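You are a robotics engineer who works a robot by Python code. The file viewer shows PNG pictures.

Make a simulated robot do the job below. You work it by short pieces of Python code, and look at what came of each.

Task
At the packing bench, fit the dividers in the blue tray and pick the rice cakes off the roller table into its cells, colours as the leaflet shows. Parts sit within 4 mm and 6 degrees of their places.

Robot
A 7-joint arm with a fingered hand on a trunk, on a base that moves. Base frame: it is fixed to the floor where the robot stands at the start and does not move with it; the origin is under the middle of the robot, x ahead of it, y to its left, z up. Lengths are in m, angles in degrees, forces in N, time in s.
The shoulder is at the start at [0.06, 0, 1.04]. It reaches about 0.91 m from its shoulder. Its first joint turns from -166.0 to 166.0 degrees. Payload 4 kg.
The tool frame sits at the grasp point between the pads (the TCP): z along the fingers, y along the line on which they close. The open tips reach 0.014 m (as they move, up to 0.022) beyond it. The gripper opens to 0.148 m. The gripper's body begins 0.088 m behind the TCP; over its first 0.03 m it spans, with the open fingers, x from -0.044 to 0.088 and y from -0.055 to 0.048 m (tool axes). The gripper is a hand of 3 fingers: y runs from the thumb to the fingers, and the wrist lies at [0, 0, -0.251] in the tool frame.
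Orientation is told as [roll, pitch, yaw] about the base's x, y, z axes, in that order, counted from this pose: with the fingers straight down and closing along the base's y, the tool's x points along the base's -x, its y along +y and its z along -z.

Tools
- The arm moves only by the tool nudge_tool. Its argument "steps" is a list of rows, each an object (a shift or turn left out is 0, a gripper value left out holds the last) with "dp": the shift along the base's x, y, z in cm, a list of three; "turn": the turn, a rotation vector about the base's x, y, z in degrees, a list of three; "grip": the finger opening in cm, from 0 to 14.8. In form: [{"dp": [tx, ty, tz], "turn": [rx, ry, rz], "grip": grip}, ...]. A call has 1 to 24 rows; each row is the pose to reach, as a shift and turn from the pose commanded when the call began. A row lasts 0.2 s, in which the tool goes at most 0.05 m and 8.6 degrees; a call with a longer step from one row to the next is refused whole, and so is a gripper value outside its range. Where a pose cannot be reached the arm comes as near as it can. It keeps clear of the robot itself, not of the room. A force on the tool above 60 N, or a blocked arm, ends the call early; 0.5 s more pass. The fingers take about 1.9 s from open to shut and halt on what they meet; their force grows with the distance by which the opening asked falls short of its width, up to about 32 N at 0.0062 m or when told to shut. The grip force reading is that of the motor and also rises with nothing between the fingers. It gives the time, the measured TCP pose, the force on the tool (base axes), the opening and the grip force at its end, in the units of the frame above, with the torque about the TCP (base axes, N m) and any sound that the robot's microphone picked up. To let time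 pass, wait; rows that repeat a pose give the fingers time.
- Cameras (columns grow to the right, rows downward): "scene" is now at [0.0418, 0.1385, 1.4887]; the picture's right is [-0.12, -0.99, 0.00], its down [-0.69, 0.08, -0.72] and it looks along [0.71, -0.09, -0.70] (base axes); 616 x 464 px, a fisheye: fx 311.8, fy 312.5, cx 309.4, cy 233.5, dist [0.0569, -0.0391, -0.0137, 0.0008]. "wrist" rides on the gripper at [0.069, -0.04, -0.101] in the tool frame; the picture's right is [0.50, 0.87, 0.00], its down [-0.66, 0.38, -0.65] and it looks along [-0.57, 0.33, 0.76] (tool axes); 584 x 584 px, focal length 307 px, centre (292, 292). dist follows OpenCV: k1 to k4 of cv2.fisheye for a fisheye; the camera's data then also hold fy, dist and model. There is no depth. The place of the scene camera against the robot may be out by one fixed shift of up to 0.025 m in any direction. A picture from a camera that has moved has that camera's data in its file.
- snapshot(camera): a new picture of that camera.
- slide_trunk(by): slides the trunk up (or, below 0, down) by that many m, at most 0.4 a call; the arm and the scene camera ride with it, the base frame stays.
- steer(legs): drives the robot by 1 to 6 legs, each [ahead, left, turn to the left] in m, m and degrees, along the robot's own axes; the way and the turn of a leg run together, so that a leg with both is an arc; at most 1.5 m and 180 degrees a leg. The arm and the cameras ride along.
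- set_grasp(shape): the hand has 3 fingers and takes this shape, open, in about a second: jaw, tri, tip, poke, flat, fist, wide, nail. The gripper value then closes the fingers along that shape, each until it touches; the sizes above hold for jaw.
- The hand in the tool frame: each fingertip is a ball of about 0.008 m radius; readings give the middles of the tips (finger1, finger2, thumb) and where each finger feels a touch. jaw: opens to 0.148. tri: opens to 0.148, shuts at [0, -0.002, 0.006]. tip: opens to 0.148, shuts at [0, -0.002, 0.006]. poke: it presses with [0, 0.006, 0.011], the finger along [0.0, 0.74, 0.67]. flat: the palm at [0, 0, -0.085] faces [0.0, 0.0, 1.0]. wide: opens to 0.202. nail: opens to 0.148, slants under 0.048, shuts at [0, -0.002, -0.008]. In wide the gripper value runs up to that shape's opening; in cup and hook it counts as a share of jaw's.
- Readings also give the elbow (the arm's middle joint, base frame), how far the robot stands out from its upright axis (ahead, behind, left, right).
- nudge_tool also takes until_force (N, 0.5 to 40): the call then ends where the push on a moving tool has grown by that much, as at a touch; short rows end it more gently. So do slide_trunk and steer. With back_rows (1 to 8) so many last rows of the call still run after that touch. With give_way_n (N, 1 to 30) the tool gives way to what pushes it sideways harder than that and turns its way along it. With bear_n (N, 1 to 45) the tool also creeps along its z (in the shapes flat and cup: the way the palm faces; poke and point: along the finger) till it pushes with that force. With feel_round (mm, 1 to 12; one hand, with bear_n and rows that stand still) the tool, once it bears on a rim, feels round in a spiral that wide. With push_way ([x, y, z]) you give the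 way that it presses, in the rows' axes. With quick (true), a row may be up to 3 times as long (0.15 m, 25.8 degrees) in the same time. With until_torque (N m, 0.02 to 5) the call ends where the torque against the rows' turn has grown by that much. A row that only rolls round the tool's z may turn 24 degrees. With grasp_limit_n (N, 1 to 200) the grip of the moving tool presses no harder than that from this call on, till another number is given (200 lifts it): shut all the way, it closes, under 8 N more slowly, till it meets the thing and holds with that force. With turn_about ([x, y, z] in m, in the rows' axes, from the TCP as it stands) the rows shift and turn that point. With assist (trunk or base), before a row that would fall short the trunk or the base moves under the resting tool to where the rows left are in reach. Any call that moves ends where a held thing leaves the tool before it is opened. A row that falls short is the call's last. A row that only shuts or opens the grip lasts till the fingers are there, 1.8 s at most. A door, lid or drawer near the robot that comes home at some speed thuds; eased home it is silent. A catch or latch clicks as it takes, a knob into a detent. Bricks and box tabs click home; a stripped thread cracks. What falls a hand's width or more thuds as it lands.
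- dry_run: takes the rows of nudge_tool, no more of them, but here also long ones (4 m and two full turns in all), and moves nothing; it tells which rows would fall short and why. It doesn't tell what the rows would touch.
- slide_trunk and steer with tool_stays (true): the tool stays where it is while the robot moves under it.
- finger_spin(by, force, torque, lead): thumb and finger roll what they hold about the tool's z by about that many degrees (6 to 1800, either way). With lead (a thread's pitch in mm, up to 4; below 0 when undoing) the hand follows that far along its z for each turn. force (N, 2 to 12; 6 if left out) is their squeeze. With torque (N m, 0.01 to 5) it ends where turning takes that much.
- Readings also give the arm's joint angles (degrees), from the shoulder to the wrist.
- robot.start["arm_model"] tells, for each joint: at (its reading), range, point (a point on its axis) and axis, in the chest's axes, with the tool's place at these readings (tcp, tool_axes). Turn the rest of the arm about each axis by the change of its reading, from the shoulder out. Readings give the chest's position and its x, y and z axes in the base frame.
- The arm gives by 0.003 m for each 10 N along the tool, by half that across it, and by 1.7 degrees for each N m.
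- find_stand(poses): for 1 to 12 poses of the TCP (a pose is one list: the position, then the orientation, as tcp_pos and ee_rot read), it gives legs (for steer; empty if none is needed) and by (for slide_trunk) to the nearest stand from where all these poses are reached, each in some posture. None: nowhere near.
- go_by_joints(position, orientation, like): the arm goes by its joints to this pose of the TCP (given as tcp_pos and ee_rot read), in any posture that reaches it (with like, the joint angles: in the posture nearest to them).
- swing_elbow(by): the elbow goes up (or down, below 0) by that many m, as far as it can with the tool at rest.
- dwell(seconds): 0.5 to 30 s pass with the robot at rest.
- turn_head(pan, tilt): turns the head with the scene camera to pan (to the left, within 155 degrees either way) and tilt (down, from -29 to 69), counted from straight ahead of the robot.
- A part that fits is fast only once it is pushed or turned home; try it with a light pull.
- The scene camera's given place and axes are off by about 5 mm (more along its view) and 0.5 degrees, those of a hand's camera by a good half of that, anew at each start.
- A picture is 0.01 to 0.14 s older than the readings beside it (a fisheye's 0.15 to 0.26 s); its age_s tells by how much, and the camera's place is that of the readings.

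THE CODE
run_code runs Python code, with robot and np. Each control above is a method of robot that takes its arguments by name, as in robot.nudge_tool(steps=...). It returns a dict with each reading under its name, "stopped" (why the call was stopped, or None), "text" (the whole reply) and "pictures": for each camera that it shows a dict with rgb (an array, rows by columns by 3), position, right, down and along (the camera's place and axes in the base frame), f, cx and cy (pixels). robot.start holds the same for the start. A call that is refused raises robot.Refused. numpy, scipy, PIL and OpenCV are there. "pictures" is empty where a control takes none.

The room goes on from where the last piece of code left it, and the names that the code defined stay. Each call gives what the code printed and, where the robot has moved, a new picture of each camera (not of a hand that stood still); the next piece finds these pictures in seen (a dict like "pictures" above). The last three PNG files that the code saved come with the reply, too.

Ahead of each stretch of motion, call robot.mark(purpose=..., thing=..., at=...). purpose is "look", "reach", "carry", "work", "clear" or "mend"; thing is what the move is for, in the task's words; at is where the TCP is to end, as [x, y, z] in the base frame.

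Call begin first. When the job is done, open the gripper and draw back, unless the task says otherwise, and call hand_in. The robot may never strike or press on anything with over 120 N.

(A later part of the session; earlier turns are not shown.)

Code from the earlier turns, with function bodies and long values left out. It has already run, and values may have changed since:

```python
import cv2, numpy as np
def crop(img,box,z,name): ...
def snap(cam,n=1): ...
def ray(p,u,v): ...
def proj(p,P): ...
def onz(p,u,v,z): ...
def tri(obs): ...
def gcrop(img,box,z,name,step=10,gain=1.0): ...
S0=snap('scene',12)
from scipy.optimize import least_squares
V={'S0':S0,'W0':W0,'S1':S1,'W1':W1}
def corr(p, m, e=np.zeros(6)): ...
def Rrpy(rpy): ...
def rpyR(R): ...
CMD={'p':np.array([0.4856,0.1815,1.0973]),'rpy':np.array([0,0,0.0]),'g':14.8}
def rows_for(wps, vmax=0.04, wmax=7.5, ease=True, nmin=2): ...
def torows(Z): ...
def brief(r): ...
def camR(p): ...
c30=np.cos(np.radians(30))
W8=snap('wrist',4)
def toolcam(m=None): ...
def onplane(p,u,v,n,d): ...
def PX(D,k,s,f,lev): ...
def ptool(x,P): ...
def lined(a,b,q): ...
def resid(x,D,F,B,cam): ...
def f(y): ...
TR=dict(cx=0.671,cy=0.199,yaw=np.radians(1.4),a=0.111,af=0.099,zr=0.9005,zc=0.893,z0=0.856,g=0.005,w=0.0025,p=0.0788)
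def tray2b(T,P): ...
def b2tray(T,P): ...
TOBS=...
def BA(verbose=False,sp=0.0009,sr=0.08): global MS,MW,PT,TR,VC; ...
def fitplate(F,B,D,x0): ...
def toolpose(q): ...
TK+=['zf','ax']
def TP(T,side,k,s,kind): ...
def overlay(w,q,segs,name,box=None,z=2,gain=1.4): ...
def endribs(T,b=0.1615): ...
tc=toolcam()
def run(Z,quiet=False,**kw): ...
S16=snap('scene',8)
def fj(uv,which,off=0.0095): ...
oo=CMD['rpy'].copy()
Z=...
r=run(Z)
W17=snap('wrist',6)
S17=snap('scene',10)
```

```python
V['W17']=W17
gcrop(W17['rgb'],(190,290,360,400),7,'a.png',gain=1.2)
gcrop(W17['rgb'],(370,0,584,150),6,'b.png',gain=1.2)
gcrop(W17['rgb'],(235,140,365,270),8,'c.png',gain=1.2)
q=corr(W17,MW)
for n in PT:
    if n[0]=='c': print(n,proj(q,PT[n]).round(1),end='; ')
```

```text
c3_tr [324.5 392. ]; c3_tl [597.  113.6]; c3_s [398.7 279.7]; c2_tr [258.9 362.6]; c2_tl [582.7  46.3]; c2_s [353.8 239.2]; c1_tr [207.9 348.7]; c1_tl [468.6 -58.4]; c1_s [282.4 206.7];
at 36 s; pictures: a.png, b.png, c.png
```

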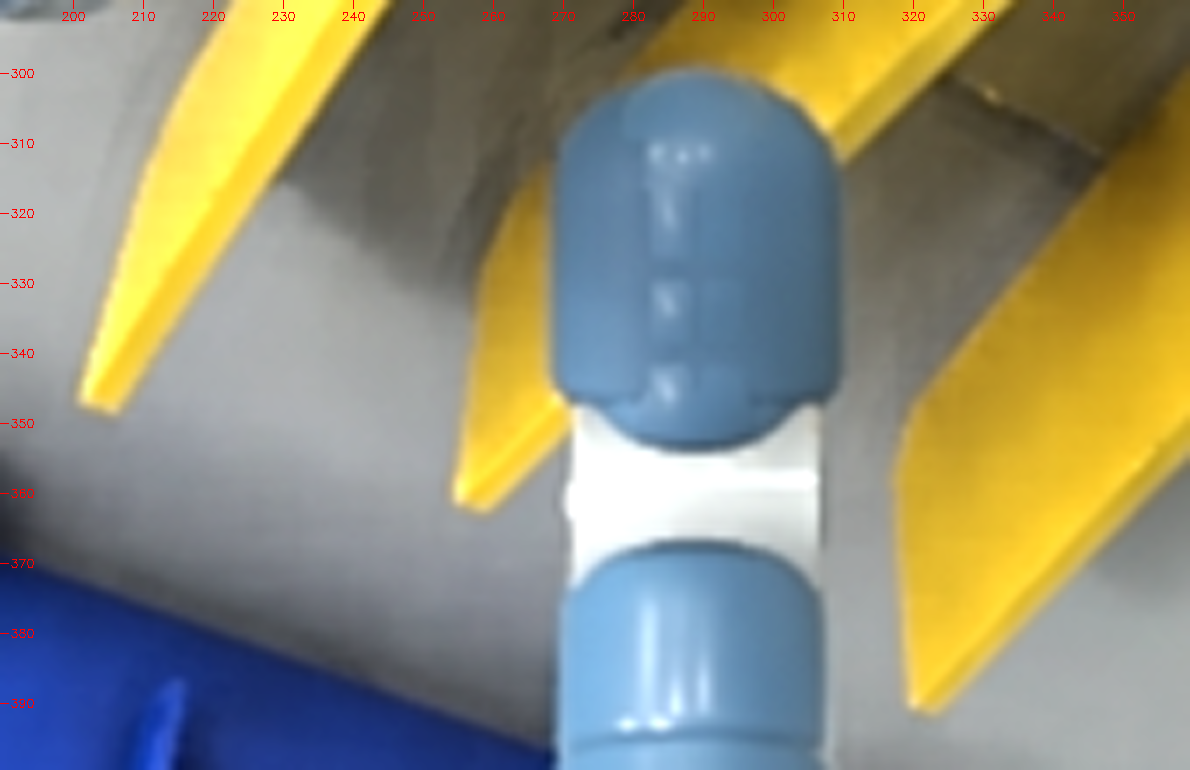

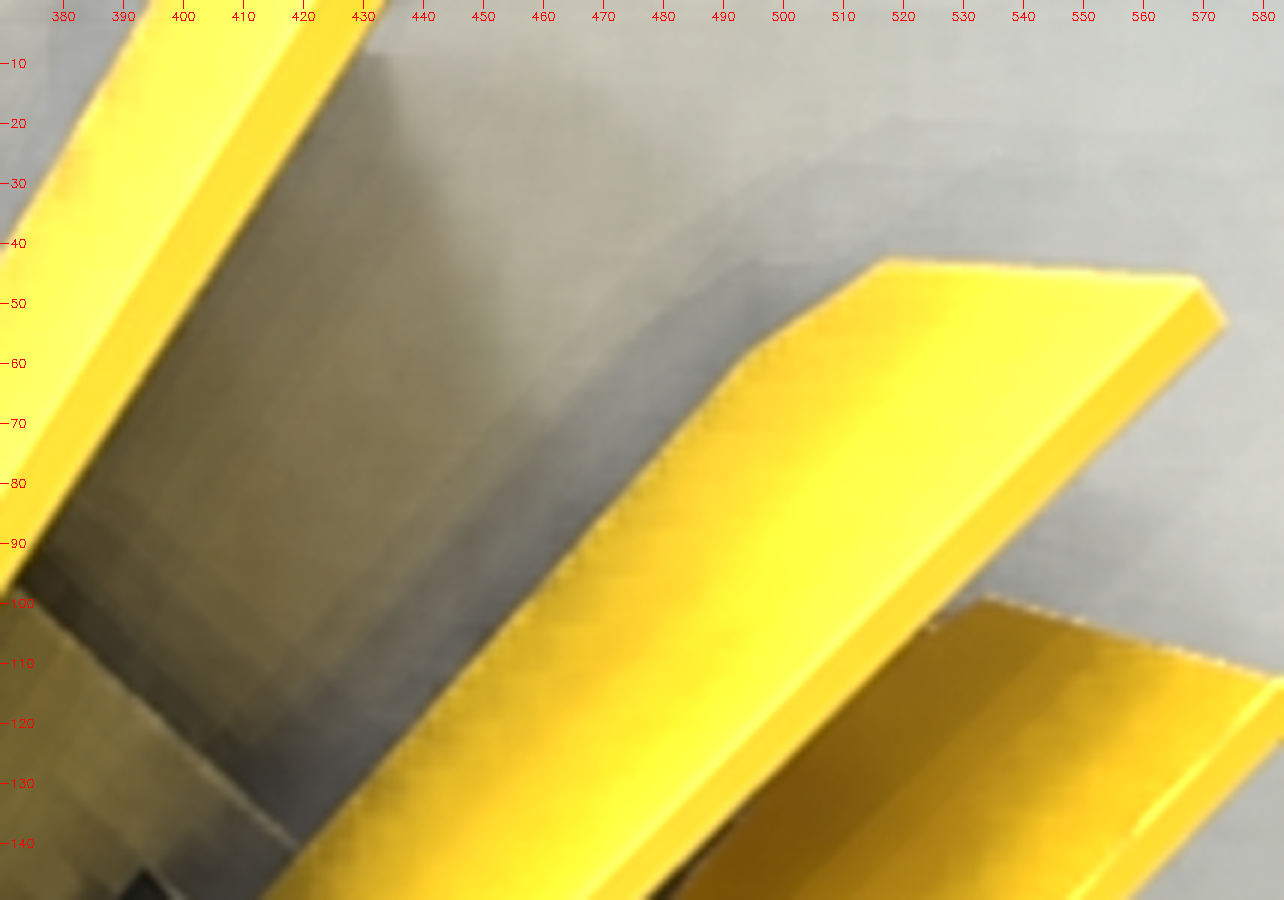

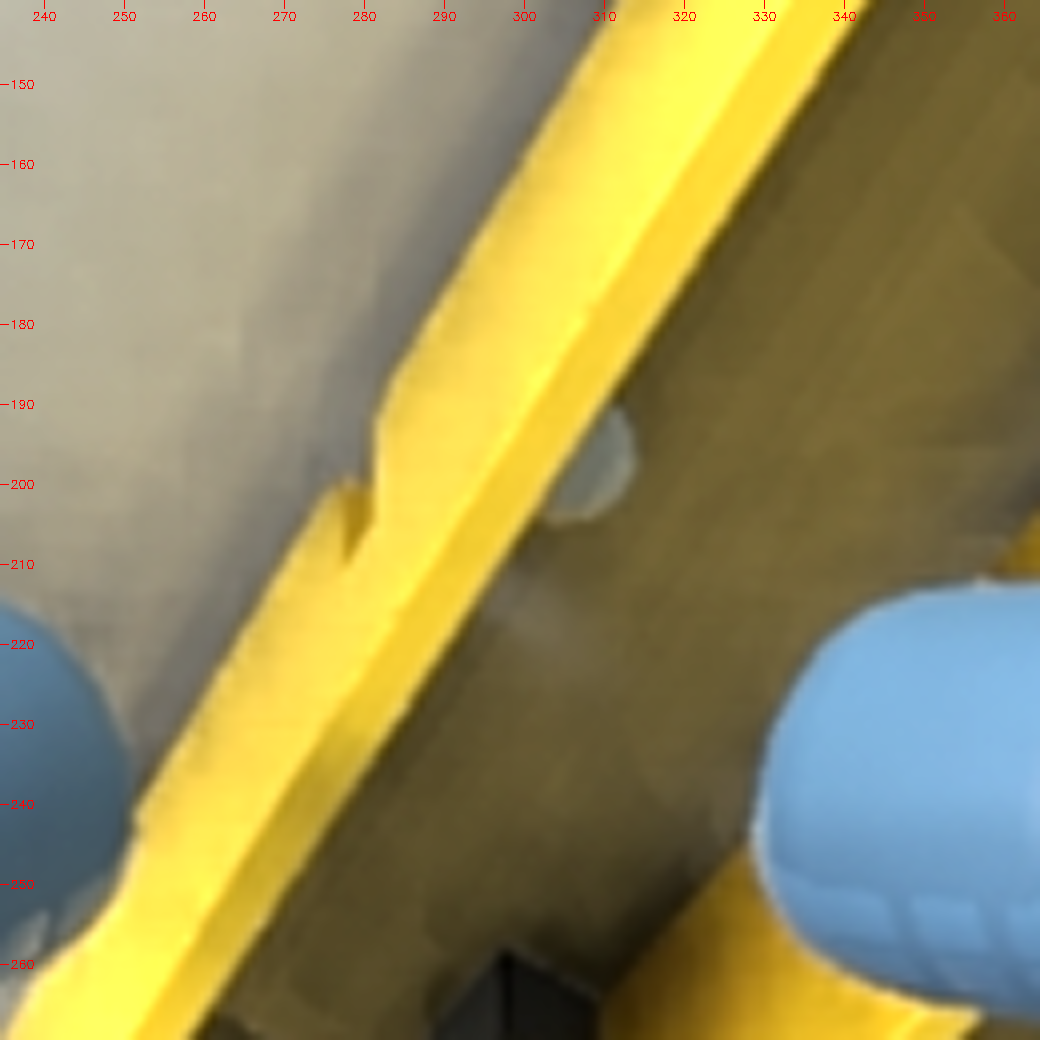

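```python
pt,Rt=toolpose(corr(W17,MW)); print(pt,rpyR(Rt),CMD)
def fused(w,r,c=None):
    # hand camera pose from its own reading, the TCP reading and the command
    q=corr(w,MW); pt,Rt=toolpose(q); c=c or CMD
    m=(pt+np.array(r['tcp_pos'])+c['p']+BIAS)/3
    q['position']=q['position']+(m-pt); return q
BIAS=np.array([0,-0.0007,-0.0005])
q=fused(W17,r)
for zt in (0.895,0.897,0.899):
    print(zt)
    print('c1',[onz(q,*uv,zt) for uv in [(200.7,347),(206.3,348.7),(422.3,0),(433.8,0)]],'slot',[onz(q,*uv,zt-0.0187) for uv in [(281.5,204.5),(277.7,210)]],'bottom',[onz(q,*uv,zt-0.0375) for uv in [(394.5,0),(251.3,241)]])
    print('c2',[onz(q,*uv,zt) for uv in [(254.3,361),(259.3,362.7),(569,45.5),(574,53.5)]],'bottom',[onz(q,*uv,zt-0.0375) for uv in [(493.5,59),(413,149.5)]])
    print('c3',[onz(q,*uv,zt) for uv in [(319.3,390.7),(323.5,391.7),(582.5,112)]],'bottom',[onz(q,*uv,zt-0.0375) for uv in [(320,347),(358,300)]])
q2=VC['W2']; zt=0.897
print('W2 c2',[onz(q2,*uv,zt) for uv in [(11,231),(18.3,233.3),(9.3,0),(19.7,0)]])
print('W2 c3',[onz(q2,*uv,zt) for uv in [(114,245),(120.7,245),(114.7,0),(124.7,0)]])
print(tri([(q2,11,231),(q,254.3,361)]),tri([(q2,18.3,233.3),(q,259.3,362.7)]))
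```

```text
[0.5711 0.5551 0.9343] [  0.1709  -0.1946 -84.0176] {'p': array([0.571 , 0.5565, 0.935 ]), 'rpy': array([  0.,   0., -84.]), 'g': 3.8}
0.895
c1 [array([0.5742, 0.4426, 0.895 ]), array([0.5782, 0.4432, 0.895 ]), array([0.5545, 0.6512, 0.895 ]), array([0.5576, 0.6535, 0.895 ])] slot [array([0.563 , 0.5576, 0.8763]), array([0.5632, 0.5537, 0.8763])] bottom [array([0.5534, 0.6525, 0.8575]), array([0.5663, 0.517 , 0.8575])]
c2 [array([0.6136, 0.4514, 0.895 ]), array([0.6177, 0.4518, 0.895 ]), array([0.606 , 0.6746, 0.895 ]), array([0.6098, 0.6747, 0.895 ])] bottom [array([0.6052, 0.6663, 0.8575]), array([0.6069, 0.6187, 0.8575])]
c3 [array([0.6787, 0.449 , 0.895 ]), array([0.6825, 0.4499, 0.895 ]), array([0.6324, 0.6684, 0.895 ])] bottom [array([0.6743, 0.4591, 0.8575]), array([0.6612, 0.5209, 0.8575])]
0.897
c1 [array([0.5735, 0.4451, 0.897 ]), array([0.5775, 0.4457, 0.897 ]), array([0.5541, 0.6508, 0.897 ]), array([0.5571, 0.653 , 0.897 ])] slot [array([0.5625, 0.5584, 0.8783]), array([0.5627, 0.5545, 0.8783])] bottom [array([0.553 , 0.6522, 0.8595]), array([0.5659, 0.5181, 0.8595])]
c2 [array([0.6123, 0.4538, 0.897 ]), array([0.6164, 0.4542, 0.897 ]), array([0.6048, 0.6738, 0.897 ]), array([0.6086, 0.6739, 0.897 ])] bottom [array([0.6043, 0.6658, 0.8595]), array([0.606 , 0.6187, 0.8595])]
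c3 [array([0.6764, 0.4515, 0.897 ]), array([0.6802, 0.4524, 0.897 ]), array([0.6309, 0.6677, 0.897 ])] bottom [array([0.6726, 0.4609, 0.8595]), array([0.6597, 0.522 , 0.8595])]
0.899
c1 [array([0.5727, 0.4477, 0.899 ]), array([0.5767, 0.4483, 0.899 ]), array([0.5537, 0.6503, 0.899 ]), array([0.5566, 0.6525, 0.899 ])] slot [array([0.562 , 0.5592, 0.8803]), array([0.5622, 0.5554, 0.8803])] bottom [array([0.5527, 0.6518, 0.8615]), array([0.5654, 0.5193, 0.8615])]
c2 [array([0.611 , 0.4562, 0.899 ]), array([0.615 , 0.4567, 0.899 ]), array([0.6036, 0.6731, 0.899 ]), array([0.6074, 0.6731, 0.899 ])] bottom [array([0.6034, 0.6653, 0.8615]), array([0.605 , 0.6187, 0.8615])]
c3 [array([0.6742, 0.4539, 0.899 ]), array([0.6779, 0.4548, 0.899 ]), array([0.6293, 0.667 , 0.899 ])] bottom [array([0.6709, 0.4627, 0.8615]), array([0.6582, 0.5232, 0.8615])]
W2 c2 [array([0.6146, 0.4546, 0.897 ]), array([0.6186, 0.4552, 0.897 ]), array([0.6107, 0.5794, 0.897 ]), array([0.6144, 0.5817, 0.897 ])]
W2 c3 [array([0.6727, 0.4791, 0.897 ]), array([0.6764, 0.4814, 0.897 ]), array([0.6475, 0.6026, 0.897 ]), array([0.651 , 0.6049, 0.897 ])]
(array([0.6133, 0.4522, 0.8952]), [array([-0.4,  0.5]), array([ 0.3, -0.5])]) (array([0.6174, 0.4527, 0.8952]), [array([-0.4,  0.5]), array([ 0.3, -0.5])])
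at 36 s; pictures: none, as the robot has not moved
```

```python
o=[0,0,-84.55]
Z=rows_for([([0.5684,0.5567,0.912],o,3.8),([0.5683,0.5567,0.890],o,3.6)],vmax=0.018)
r=run(Z)
W18=snap('wrist',3)
r=run([np.r_[CMD['p'],o,0]]*2,grasp_limit_n=16)
W19=snap('wrist',4)
gcrop(W18['rgb'],(150,150,400,420),4,'a.png',gain=1.1)
gcrop(W19['rgb'],(150,150,400,420),4,'b.png',gain=1.1)
```

```text
time_s: 36.9
tcp_pos: [0.5684, 0.5553, 0.8894]
ee_rot: [0.1, 0.1, -84.4]
force: [0.4, -0.7, -0.5]
torque: [-0.01, 0.0, 0.0]
width: 0.0363
grip_force: 0.3
fingertips: [[0.0232, 0.0127, 0.006], [-0.0231, 0.0122, 0.0063], [0.0003, -0.0258, 0.0062]]
joint angles: [-71.8, 26.5, -46.5, 115.6, 25.6, 48.3, 5.3]
CMD {'p': array([0.5683, 0.5567, 0.89  ]), 'rpy': array([  0.  ,   0.  , -84.55]), 'g': 3.6}
time_s: 38.8
tcp_pos: [0.5684, 0.5554, 0.8894]
ee_rot: [0.1, 0.1, -84.4]
force: [0.2, -0.6, 0.3]
mean force: [0.04, 0.09, -0.06]
torque: [0.02, 0.0, -0.02]
width: 0.0047
grip_force: 16.0
fingertips: [[0.0074, 0.0045, 0.0036], [-0.0063, 0.0055, 0.0049], [-0.0009, -0.0103, 0.0052]]
touch: [[0.0041, 0.0021, 0.0052], [-0.0028, 0.0011, 0.004], [-0.0004, -0.0052, 0.005]]
joint angles: [-71.8, 26.5, -46.5, 115.6, 25.6, 48.3, 5.3]
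CMD {'p': array([0.5683, 0.5567, 0.89  ]), 'rpy': array([  0.  ,   0.  , -84.55]), 'g': 0.0}
at 39 s; pictures: scene, wrist, a.png, b.png
```

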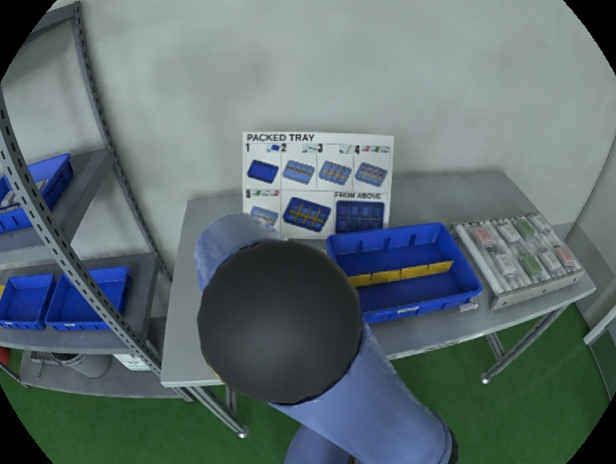

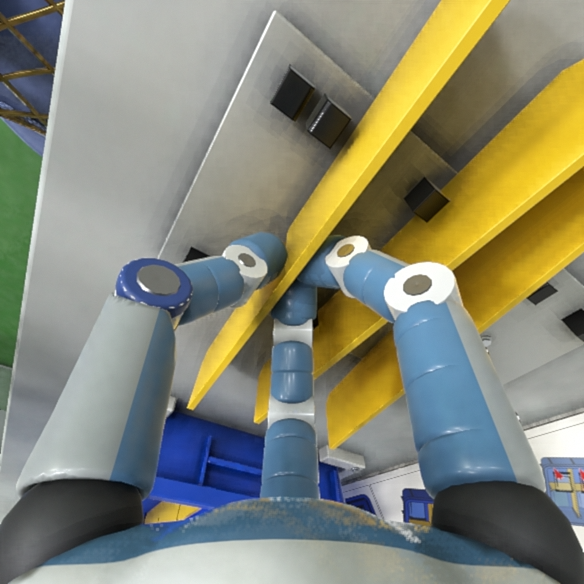

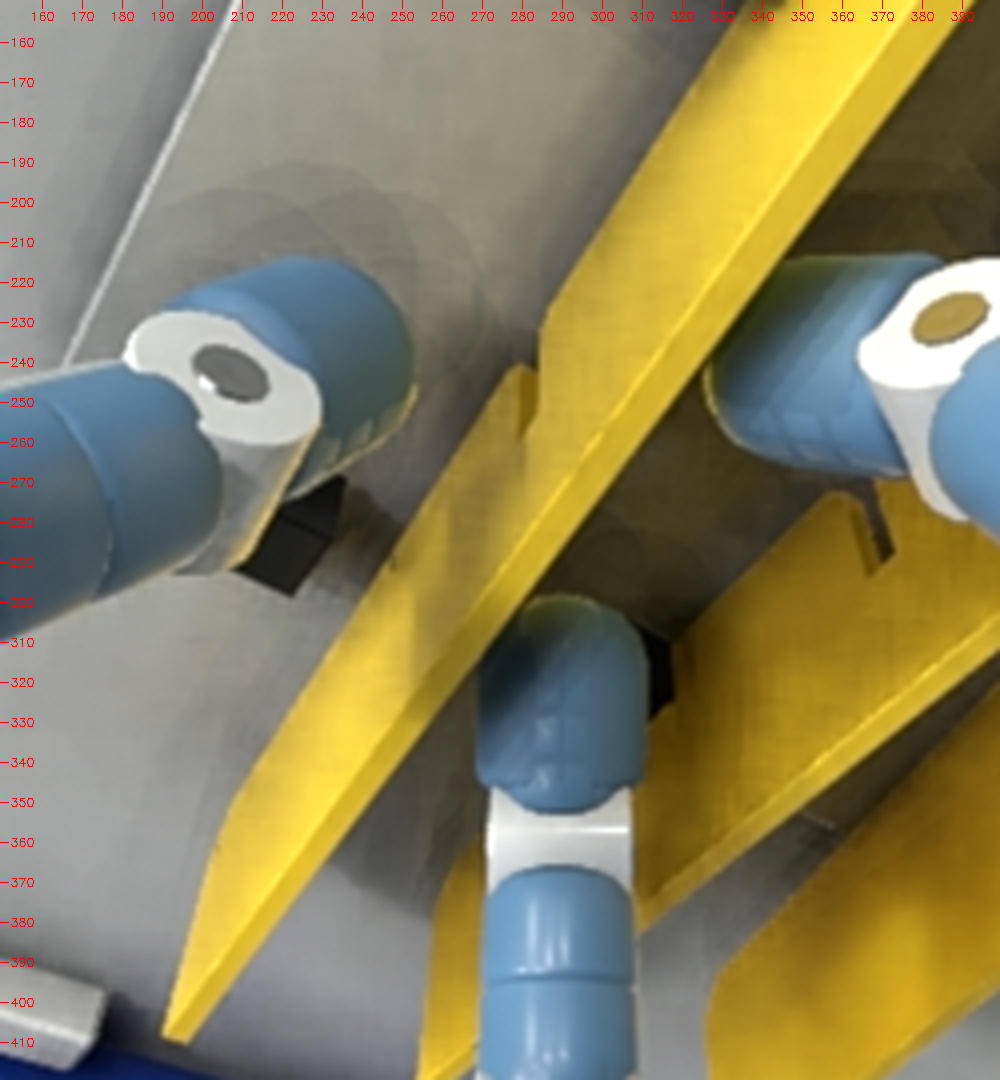

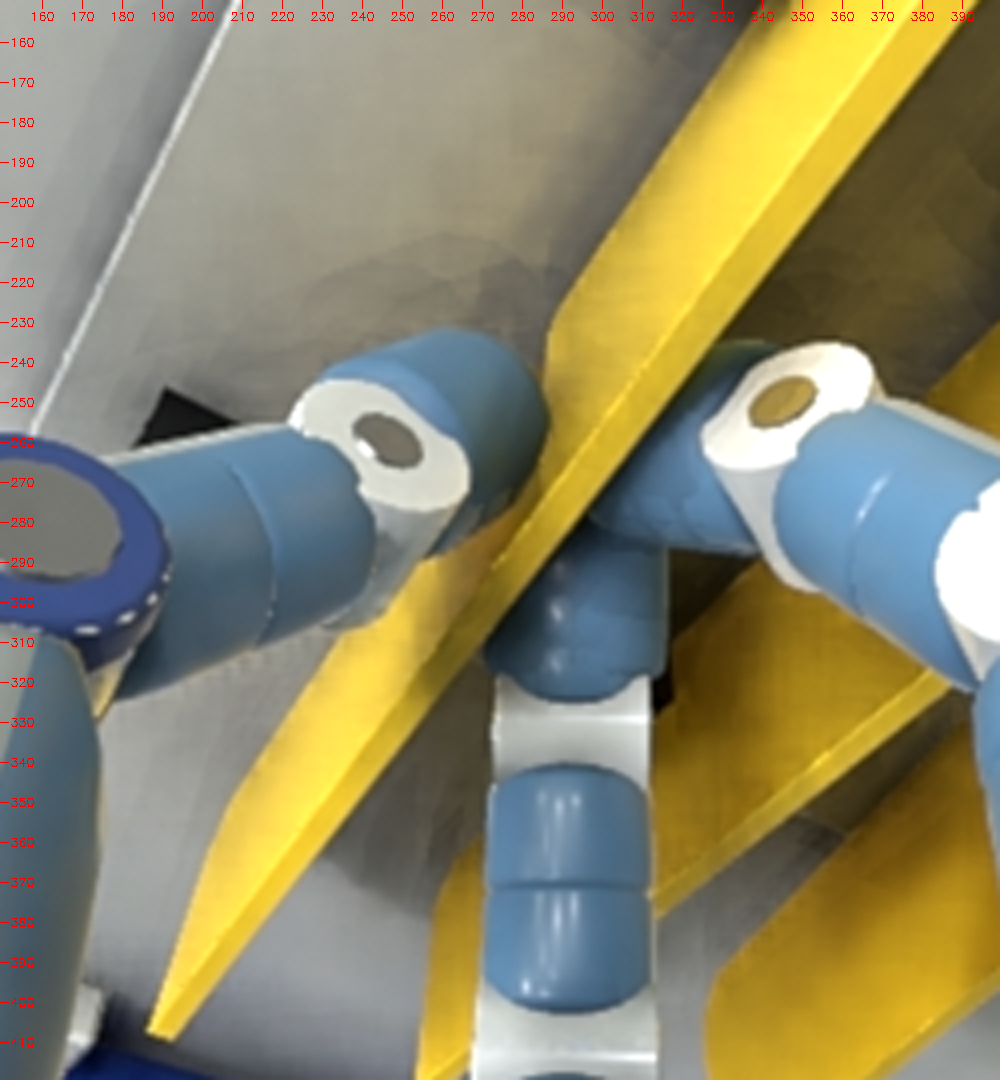

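```python
robot.mark(purpose='carry',thing='cross divider',at=[0.669,0.1217,0.909])
def chain(parts):
    sv=dict(CMD); out=[]
    for wps,kw in parts:
        Z=rows_for(wps,**kw) if kw is not None else np.asarray(wps,float)
        out.append(Z); CMD.update(p=Z[-1][:3].copy(),rpy=Z[-1][3:6].copy(),g=float(Z[-1][6]))
    CMD.update(sv); return np.vstack(out)
p0=CMD['p'].copy()
lift=[np.r_[p0[0],p0[1],p0[2]+dz,o,0] for dz in (0.004,0.013,0.029,0.048)]
Z=chain([(lift,None),([([0.575,0.535,0.968],[0,0,-79],0),([0.62,0.35,0.98],[0,0,-38],0),([0.662,0.155,0.972],[0,0,-2],0),([0.669,0.1217,0.958],[0,0,2.8],0)],dict(vmax=0.04,wmax=7.8))])
print(len(Z)); print(robot.dry_run(steps=torows(Z))['text'])
r=run(Z)
W20=snap('wrist',6); S20=snap('scene',8); V['W20']=W20
```

```text
18
every row is in reach
fingertips at the last pose, as now bent (base frame): [[0.661, 0.126, 0.954], [0.674, 0.127, 0.953], [0.669, 0.111, 0.952]]
time_s: 42.9
tcp_pos: [0.6691, 0.1222, 0.9576]
ee_rot: [0.4, -0.1, 2.9]
force: [-0.5, -0.1, 0.1]
torque: [0.01, -0.01, 0.01]
width: 0.0049
grip_force: 16.5
fingertips: [[0.0063, 0.0044, 0.0043], [-0.0055, 0.0035, 0.005], [-0.0005, -0.011, 0.0068]]
touch: [[0.0041, -0.0004, 0.0056], [-0.004, -0.0006, 0.0065], [0.0, -0.0062, 0.0063]]
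joint angles: [-2.4, 31.5, -40.1, 91.1, 22.1, 65.5, -135.8]
CMD {'p': array([0.669 , 0.1217, 0.958 ]), 'rpy': array([0. , 0. , 2.8]), 'g': 0.0}
at 43 s; pictures: scene, wrist
```

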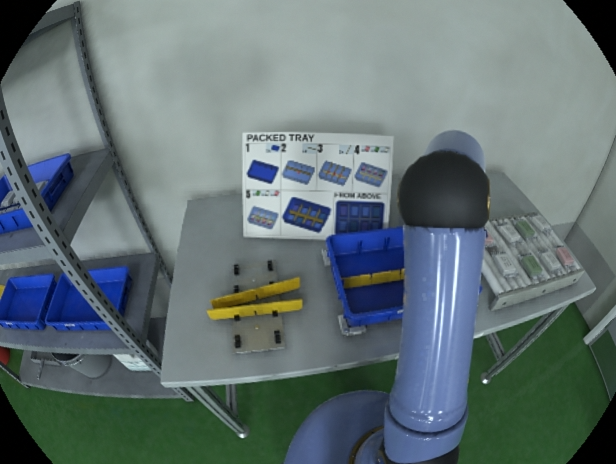

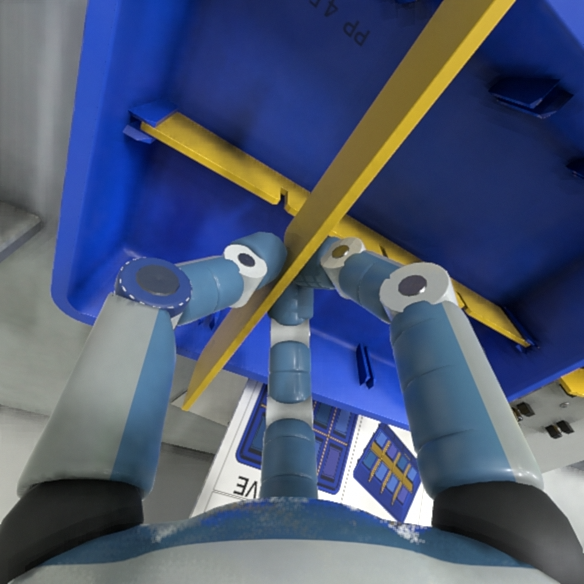

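```python
gcrop(W20['rgb'],(410,0,584,140),7,'a.png',gain=1.7)
gcrop(W20['rgb'],(170,290,390,420),6,'b.png',gain=1.6)
gcrop(W20['rgb'],(110,85,330,260),6,'c.png',gain=1.5)
```

```text
at 43 s; pictures: a.png, b.png, c.png
```

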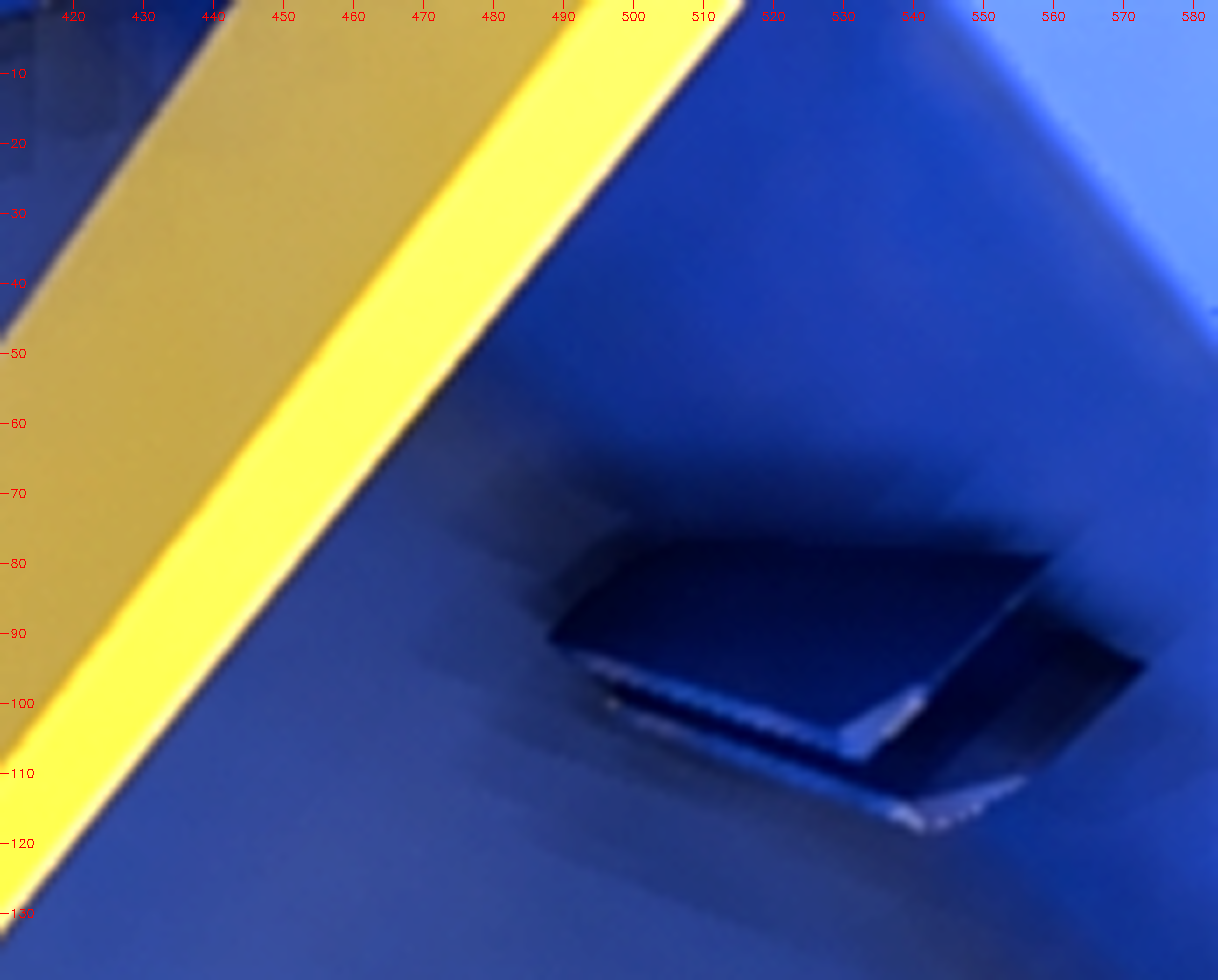

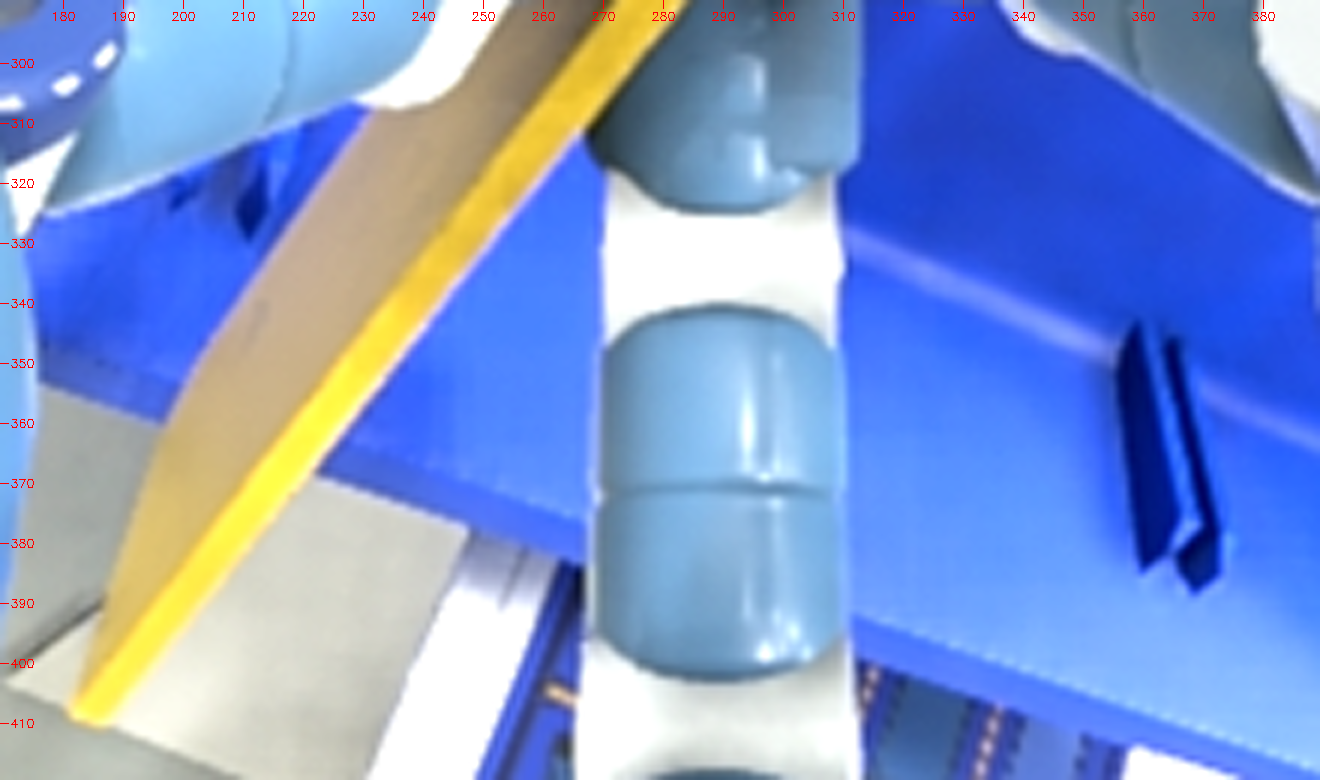

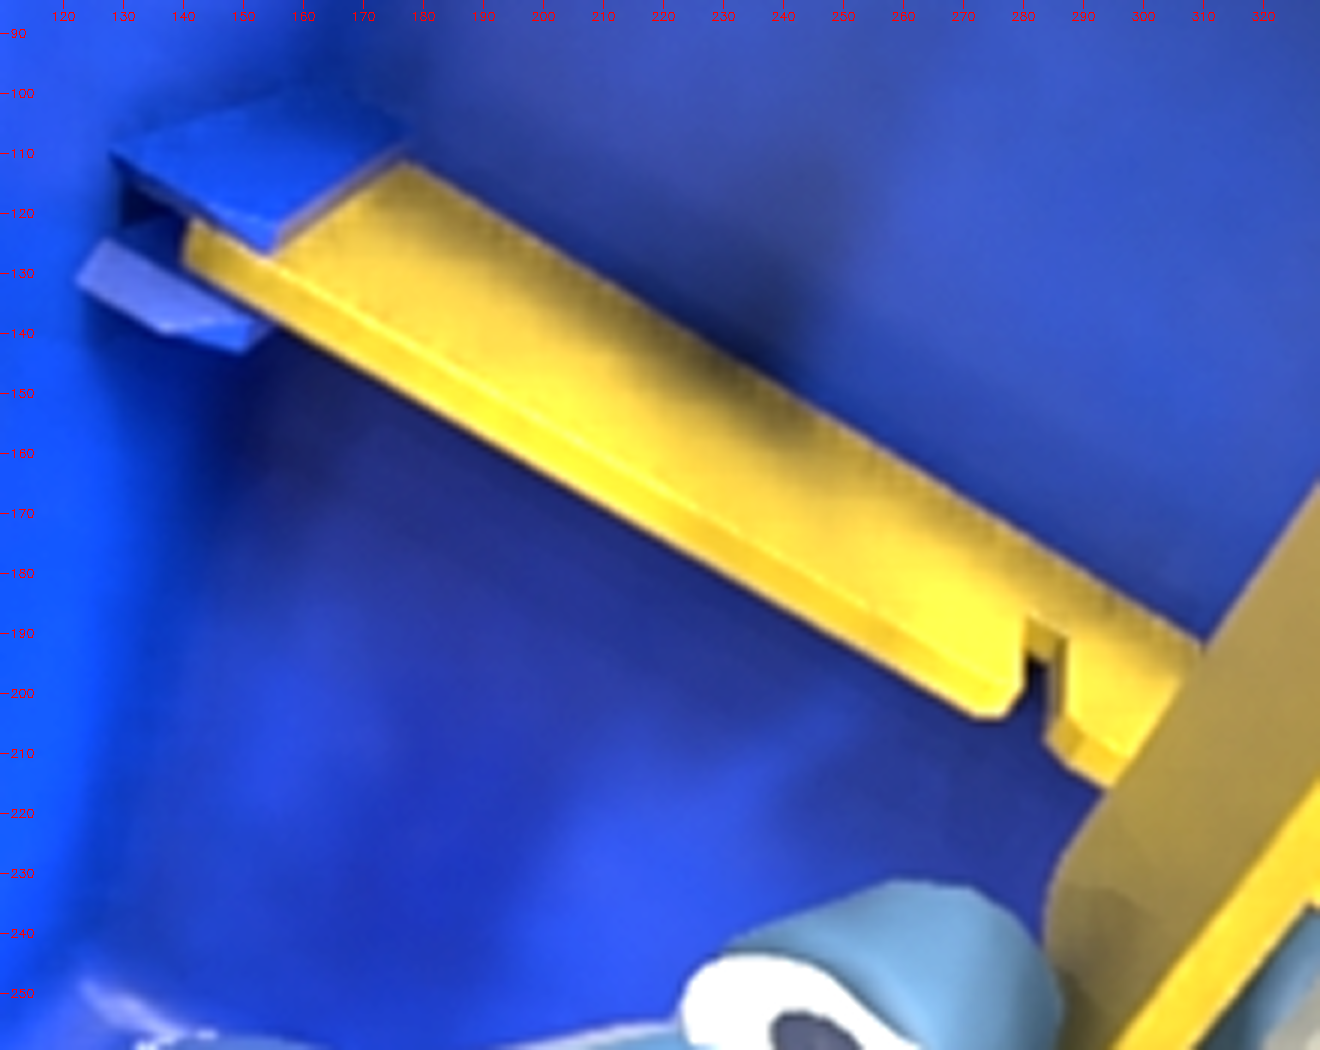

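```python
TK+=['b']; TR['b']=0.162
_TP=TP
def TP(T,side,k,s,kind):
    if abs(side)==1: return _TP(T,side,k,s,kind)
    y=np.sign(side)*(T['b']-T['a']+{'wa':T['a'],'fa':T['ax']}.get(kind,T['af'])); x=s*(T['w'] if kind in('ci','bi') else T['g'])
    z={'wa':T['zr'],'fa':T['zf'],'co':T['zc'],'ci':T['zc'],'bo':T['z0'],'bi':T['z0']}[kind]
    return tray2b(T,[x,y,z])
TOBS['W20']=[((-1,0,-1,'wa'),(560,78.7)),((-1,0,-1,'fa'),(541,97.5)),((-1,0,-1,'co'),(529.3,104)),((-1,0,-1,'ci'),(532.5,108.5)),((-1,0,-1,'bo'),(487.7,90.7)),((-1,0,1,'wa'),(573,94.3)),((-1,0,1,'fa'),(556,110.7)),((-1,0,1,'ci'),(538.5,114)),((-1,0,1,'co'),(542,118.7)),
((1,1,-1,'wa'),(360,385)),((1,1,1,'wa'),(368.7,388.3)),((1,-1,1,'wa'),(211.3,329.7)),((1,-1,-1,'wa'),(197.5,324.7)),
((-2,0,-1,'wa'),(127.5,109.5)),((-2,0,1,'wa'),(122,131)),((-2,0,1,'fa'),(136.5,139.7)),((-2,0,1,'co'),(149.3,143)),((-2,0,-1,'ci'),(153.5,127))]
BA(); tc=toolcam()
q=VC['W20']
print('long slot',[b2tray(TR,onz(q,*uv,0.8942)) for uv in [(290.5,207),(287.3,211.7),(272,203.7),(139.7,128.3)]],[b2tray(TR,onz(q,*uv,0.8753)) for uv in [(280.3,187),(287,190.7)]])
DC=dict(t=0.0036,H=0.0375,L=0.2222,w=0.0025,m=0.005,c=0.0025)
def fitcross(pts,tn,tf,bn,x0=None,zp=-0.0065):
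    t,H,L=DC['t'],DC['H'],DC['L']
    K={'en':[-L/2,-t/2,0],'ef':[-L/2,t/2,0],'m':[DC['m'],-t/2,-H],'w':[DC['w'],-t/2,-H+DC['c']],'st-':[-DC['w'],-t/2,-0.0186],'st+':[DC['w'],-t/2,-0.0186]}
    def f(x):
        R=[(proj(tc,ptool(x,K[k]))-uv)/(0.5 if k[0]=='e' else 1.5) for k,uv in pts.items()]
        for Q,y,z in((tn,-t/2,0),(tf,t/2,0),(bn,-t/2,-H)):
            if len(Q):
                a,b=proj(tc,ptool(x,[[0.06,y,z],[-0.1,y,z]])); R.append(lined(a,b,Q)/0.4)
        R.append([(x[2]-zp)/0.002])
        return np.concatenate([np.ravel(a) for a in R])
    r_=least_squares(f,np.r_[0,-0.003,zp,0,0,0] if x0 is None else x0,x_scale=0.001)
    sd=np.sqrt(np.diag(np.linalg.inv(r_.jac.T@r_.jac)))
    print('cross',r_.x[:3]*1e3,np.degrees(r_.x[3:]),'res',np.abs(r_.fun).max().round(1),'sd',(sd[:3]*1e3).round(1),np.degrees(sd[3:]).round(2)); return r_.x
def report(q,X,k):
    pt,Rt=toolpose(q); print('tool',pt,rpyR(Rt)); L,H=DC['L'],DC['H']
    for P in ([L/2,0,-H],[0,0,-H],[-L/2,0,-H],[0,0,0]): print(np.round(P,3),(b2tray(TR,pt+Rt@ptool(X,P))-[0,k*TR['p'],0]))
XC=fitcross({'en':(180.7,408.5),'ef':(187.3,410.7),'m':(286.5,227.5),'w':(283.3,236)},[(492.7,0),(409.5,109.5)],[(515.8,0),(409.5,133.7),(283.7,290),(222.5,368)],[(443.5,0),(409.5,48.5),(329.5,164.5),(310,192),(231,307.5),(205,348)])
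report(q,XC,-1)
```

```text
MS [-11.2135  -1.0797  -3.1298] [0.025  0.0443 0.4438] MW [0.7003 0.3612 0.4068] [ 0.2197  0.1605 -0.4433] sd [0.3243 1.5046 1.6346] [0.066  0.09   0.0967]
{'cx': 0.6679, 'cy': 0.196, 'yaw': 1.8182, 'a': 0.115, 'af': 0.1032, 'zr': 0.8982, 'zc': 0.8945, 'z0': 0.855, 'g': 0.0054, 'w': 0.0025, 'p': 0.0793, 'zf': 0.8983, 'ax': 0.1078, 'b': 0.1629}
{'cx': 0.0007, 'cy': 0.0005, 'yaw': 0.1186, 'a': 0.0008, 'af': 0.0007, 'zr': 0.0022, 'zc': 0.0022, 'z0': 0.0024, 'g': 0.0001, 'w': 0.0001, 'p': 0.0005, 'zf': 0.0022, 'ax': 0.0007, 'b': 0.0011}
S0 [-0.2  0.1  0.1] [0.01 0.   0.01] [0.3, 1.4, 0.2]
W0 [ 0.4 -0.5  0.2] [-0.01 -0.04 -0.11] [0.6, 0.6]
S1 [ 0.2  0.  -0.1] [-0.   -0.01 -0.01] [0.2, 0.2, 0.1]
W1 [-0.5 -0.2 -0.1] [-0.    0.01 -0.  ] [0.2, 0.1, 0.3]
W2 [ 1.  -0.1  0.2] [-0.02 -0.    0.13] []
W3 [ 0.1 -0.3  0.2] [-0.01 -0.    0.  ] []
W5 [ 0.5  0.4 -0.1] [ 0.01 -0.01  0.  ] []
W7 [-0.3 -0.5  0.1] [-0.01  0.01 -0.  ] []
W12 [-0.1  0.9  0. ] [ 0.04 -0.02  0.01] [0.4, 0.4, 0.4, 0.6, 0.6, 0.1, 0.3, 0.9, 0.6, 0.6, 0.3, 0.7, 0.4, 0.4, 0.3, 0.5, 0.3, 0.3, 0.1, 0.8, 0.2, 0.8, 0.8, 0.4, 1.1, 1.3, 0.2, 0.8, 0.9, 0.1, 0.5]
W13 [ 0.1 -0.2 -0.6] [-0.02  0.03  0.09] [1.0, 0.4, 0.7, 0.2, 1.3, 0.5, 0.6, 0.2, 0.2, 0.7, 0.8, 0.1, 0.2, 0.6, 0.5, 0.2, 0.6, 1.7, 0.1, 0.1, 0.6]
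W14 [-0.4 -0.3  0.3] [ 0.    0.   -0.02] [0.6, 0.5, 0.3, 0.4, 0.6]
W20 [-0.6  1.  -0.3] [ 0.02  0.05 -0.02] [1.0, 2.8, 0.8, 0.4, 0.2, 0.5, 0.9, 0.5, 0.5, 0.5, 0.3, 0.3, 0.5, 0.8, 0.3, 0.6, 0.3, 0.7]
long slot [array([-0.002 , -0.0732,  0.8942]), array([ 0.0014, -0.0733,  0.8942]), array([ 0.0018, -0.0832,  0.8942]), array([ 0.0014, -0.157 ,  0.8942])] [array([-0.0022, -0.0807,  0.8753]), array([-0.0023, -0.076 ,  0.8753])]
cross [  1.606   -5.8912 -11.9755] [-1.8174  1.3589  1.1155] res 2.8 sd [0.7 0.4 0.9] [0.27 0.42 0.14]
tool [0.6694 0.1235 0.9587] [ 0.288  -0.1814  2.859 ]
[ 0.111  0.    -0.038] [-0.1143  0.0023  0.9355]
[ 0.     0.    -0.038] [-0.0032  0.0022  0.9332]
[-0.111  0.    -0.038] [0.1079 0.0021 0.9308]
[0 0 0] [-0.0024  0.0008  0.9706]
at 43 s; pictures: none, as the robot has not moved
```

```python
from scipy.ndimage import map_coordinates
def yel(w):
    f_=w['f32']; return (f_[...,0]+f_[...,1])/2-f_[...,2]
def edgepts(w,a,b,ranges,mode,sgn,half=7):
    # a,b pixel ends ; sgn: +1 if the yellow side lies along the normal
    img=w['f32']; Y=yel(w); Lm=img@[0.299,0.587,0.114]; d=(b-a)/np.linalg.norm(b-a); n=np.array([-d[1],d[0]])*sgn
    out=[]; s=np.arange(-half,half+.01,0.1)
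    for v0,v1 in ranges:
        for v in np.arange(v0,v1,6.):
            c=a+d*(v-a[1])/d[1]
            P=c[None,None]+s[:,None,None]*n+np.arange(-2,3)[None,:,None]*d
            if P.min()<0 or P.max()>583: continue
            g=lambda I:map_coordinates(I,[P[...,1],P[...,0]],order=1).mean(1)
            y=g(Y); l=g(Lm)
            if mode=='sil':
                gy=y[20:]-y[:-20]; i=np.argmax(gy)+10
                if gy.max()<25: continue
                gl=np.abs(l[10:]-l[:-10]); lo=max(i-5-15,0); j=lo+np.argmax(gl[lo:i-5+15])+5
                out.append(c+n*s[j if gl[j-5]>15 else i])
            else:
                gl=np.abs(l[10:]-l[:-10]); j=np.argmax(gl)+5
                if gl.max()>5 and y.min()>20: out.append(c+n*s[j])
    out=np.array(out)
    if len(out)>4:
        for _ in range(3):
            k=np.polyfit(out[:,1],out[:,0],1); e=out[:,0]-np.polyval(k,out[:,1]); out=out[np.abs(e)<max(0.5,2*e.std())]
        print(mode,len(out),round(float(e.std()),2),end=' | ')
    return out
def getedges(w,x):
    t,H=DC['t'],DC['H']; ln=lambda y,z:proj(tc,ptool(x,[[0.06,y,z],[-0.1,y,z]]))
    tf=edgepts(w,*ln(t/2,0),[(6,228),(325,400)],'sil',1,6)
    bn=edgepts(w,*ln(-t/2,-H),[(6,215),(315,342)],'sil',-1,6)
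    tn=edgepts(w,*ln(-t/2,0),[(6,215),(325,390)],'lum',1,2.5)
    print(); return tn,tf,bn
E20=getedges(W20,XC); E18=getedges(W18,np.r_[0,-0.003,-0.0063,0,0,0])
P20={'en':(180.7,408.5),'ef':(187.3,410.7),'m':(286.5,227.5),'w':(283.3,236)}
P18={'en':(190,408.3),'ef':(196.3,410.5),'m':(287,226),'w':(284.5,234),'st-':(279.3,259.5),'st+':(284,253)}
X18=fitcross(P18,*E18); X20=fitcross(P20,*E20)
gcrop(W18['rgb'],(170,330,260,420),10,'a.png')
gcrop(W20['rgb'],(170,330,260,420),10,'b.png')
gcrop(W18['rgb'],(255,205,325,275),12,'c.png')
```

```text
sil 44 0.07 | sil 37 0.07 | lum 46 0.13 | 
sil 50 0.2 | sil 37 0.06 | lum 46 0.08 | 
cross [ 1.0295 -2.4403 -6.6391] [ 1.575  -0.4316  0.0625] res 1.4 sd [0.5 0.2 0.4] [0.11 0.17 0.07]
cross [  2.7965  -6.206  -12.798 ] [-1.8909  1.3727  1.1408] res 3.1 sd [0.6 0.1 0.4] [0.1  0.18 0.06]
at 43 s; pictures: a.png, b.png, c.png
```

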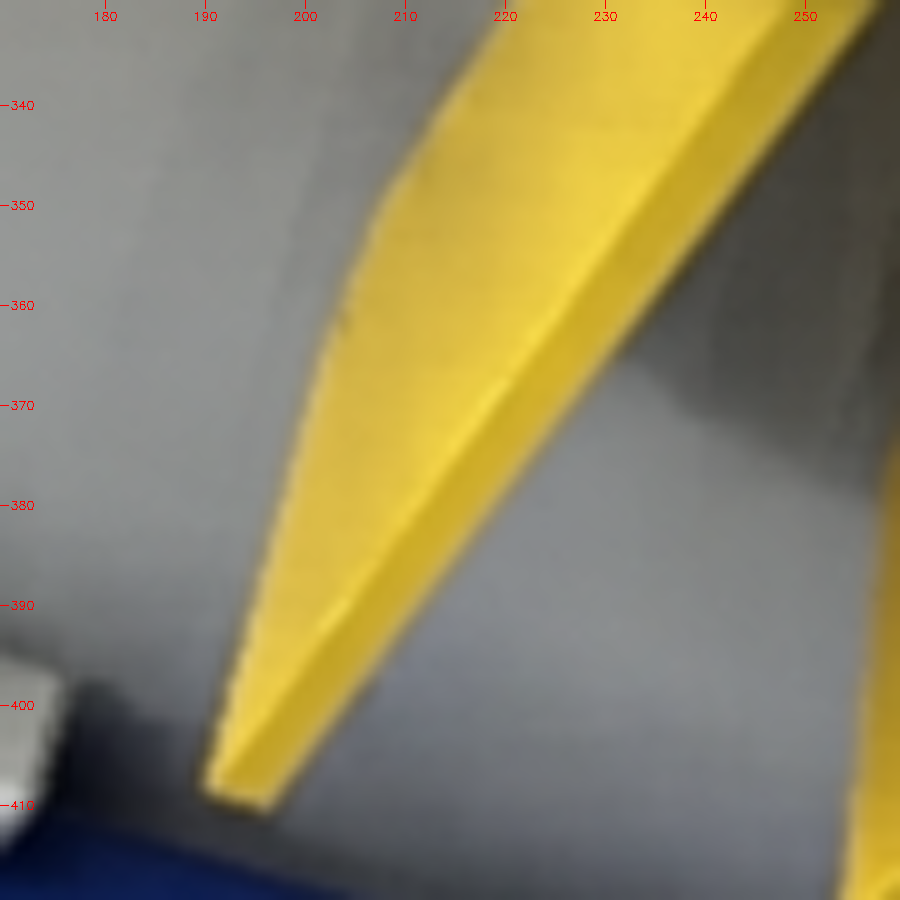

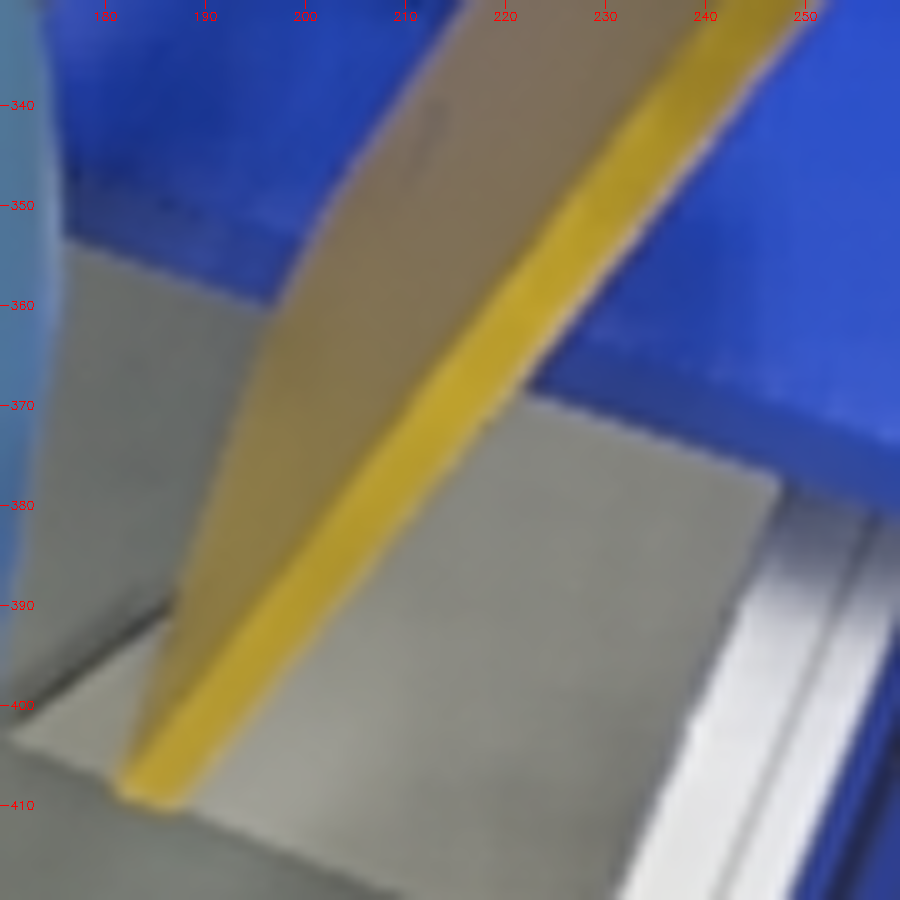

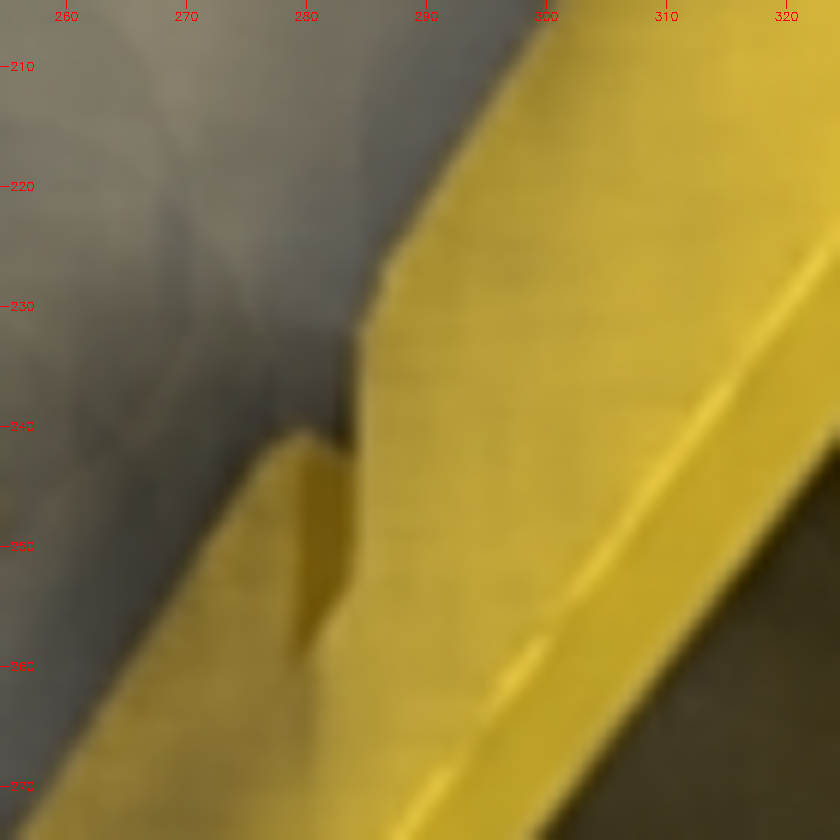

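```python
for H in (0.0375,0.0385,0.0395):
    DC['H']=H; print(H)
    X18=fitcross(P18,[],E18[1],E18[2]); X20=fitcross(P20,[],E20[1],E20[2])
gcrop(W20['rgb'],(255,205,325,275),12,'c.png',gain=1.5)
```

```text
0.0375
cross [ 0.8915 -2.3721 -6.3981] [ 1.652  -0.4917  0.1214] res 1.2 sd [0.6 0.3 0.7] [0.24 0.28 0.11]
cross [ 0.3996 -3.8842 -7.4223] [-0.0565 -0.6805  1.9052] res 1.5 sd [0.7 0.3 0.8] [0.26 0.31 0.12]
0.0385
cross [ 0.5165 -2.2787 -6.1589] [ 1.2715 -0.5145  0.1284] res 1.2 sd [0.6 0.3 0.7] [0.23 0.28 0.11]
cross [-0.2244 -3.7886 -7.1373] [-0.4101 -0.6695  1.897 ] res 1.6 sd [0.7 0.3 0.8] [0.25 0.31 0.12]
0.0395
cross [ 0.1446 -2.184  -5.9175] [ 0.9129 -0.5393  0.136 ] res 1.3 sd [0.6 0.3 0.7] [0.23 0.28 0.11]
cross [-0.8471 -3.693  -6.8529] [-0.7446 -0.6583  1.8891] res 1.6 sd [0.8 0.3 0.8] [0.24 0.31 0.12]
at 43 s; pictures: c.png
```

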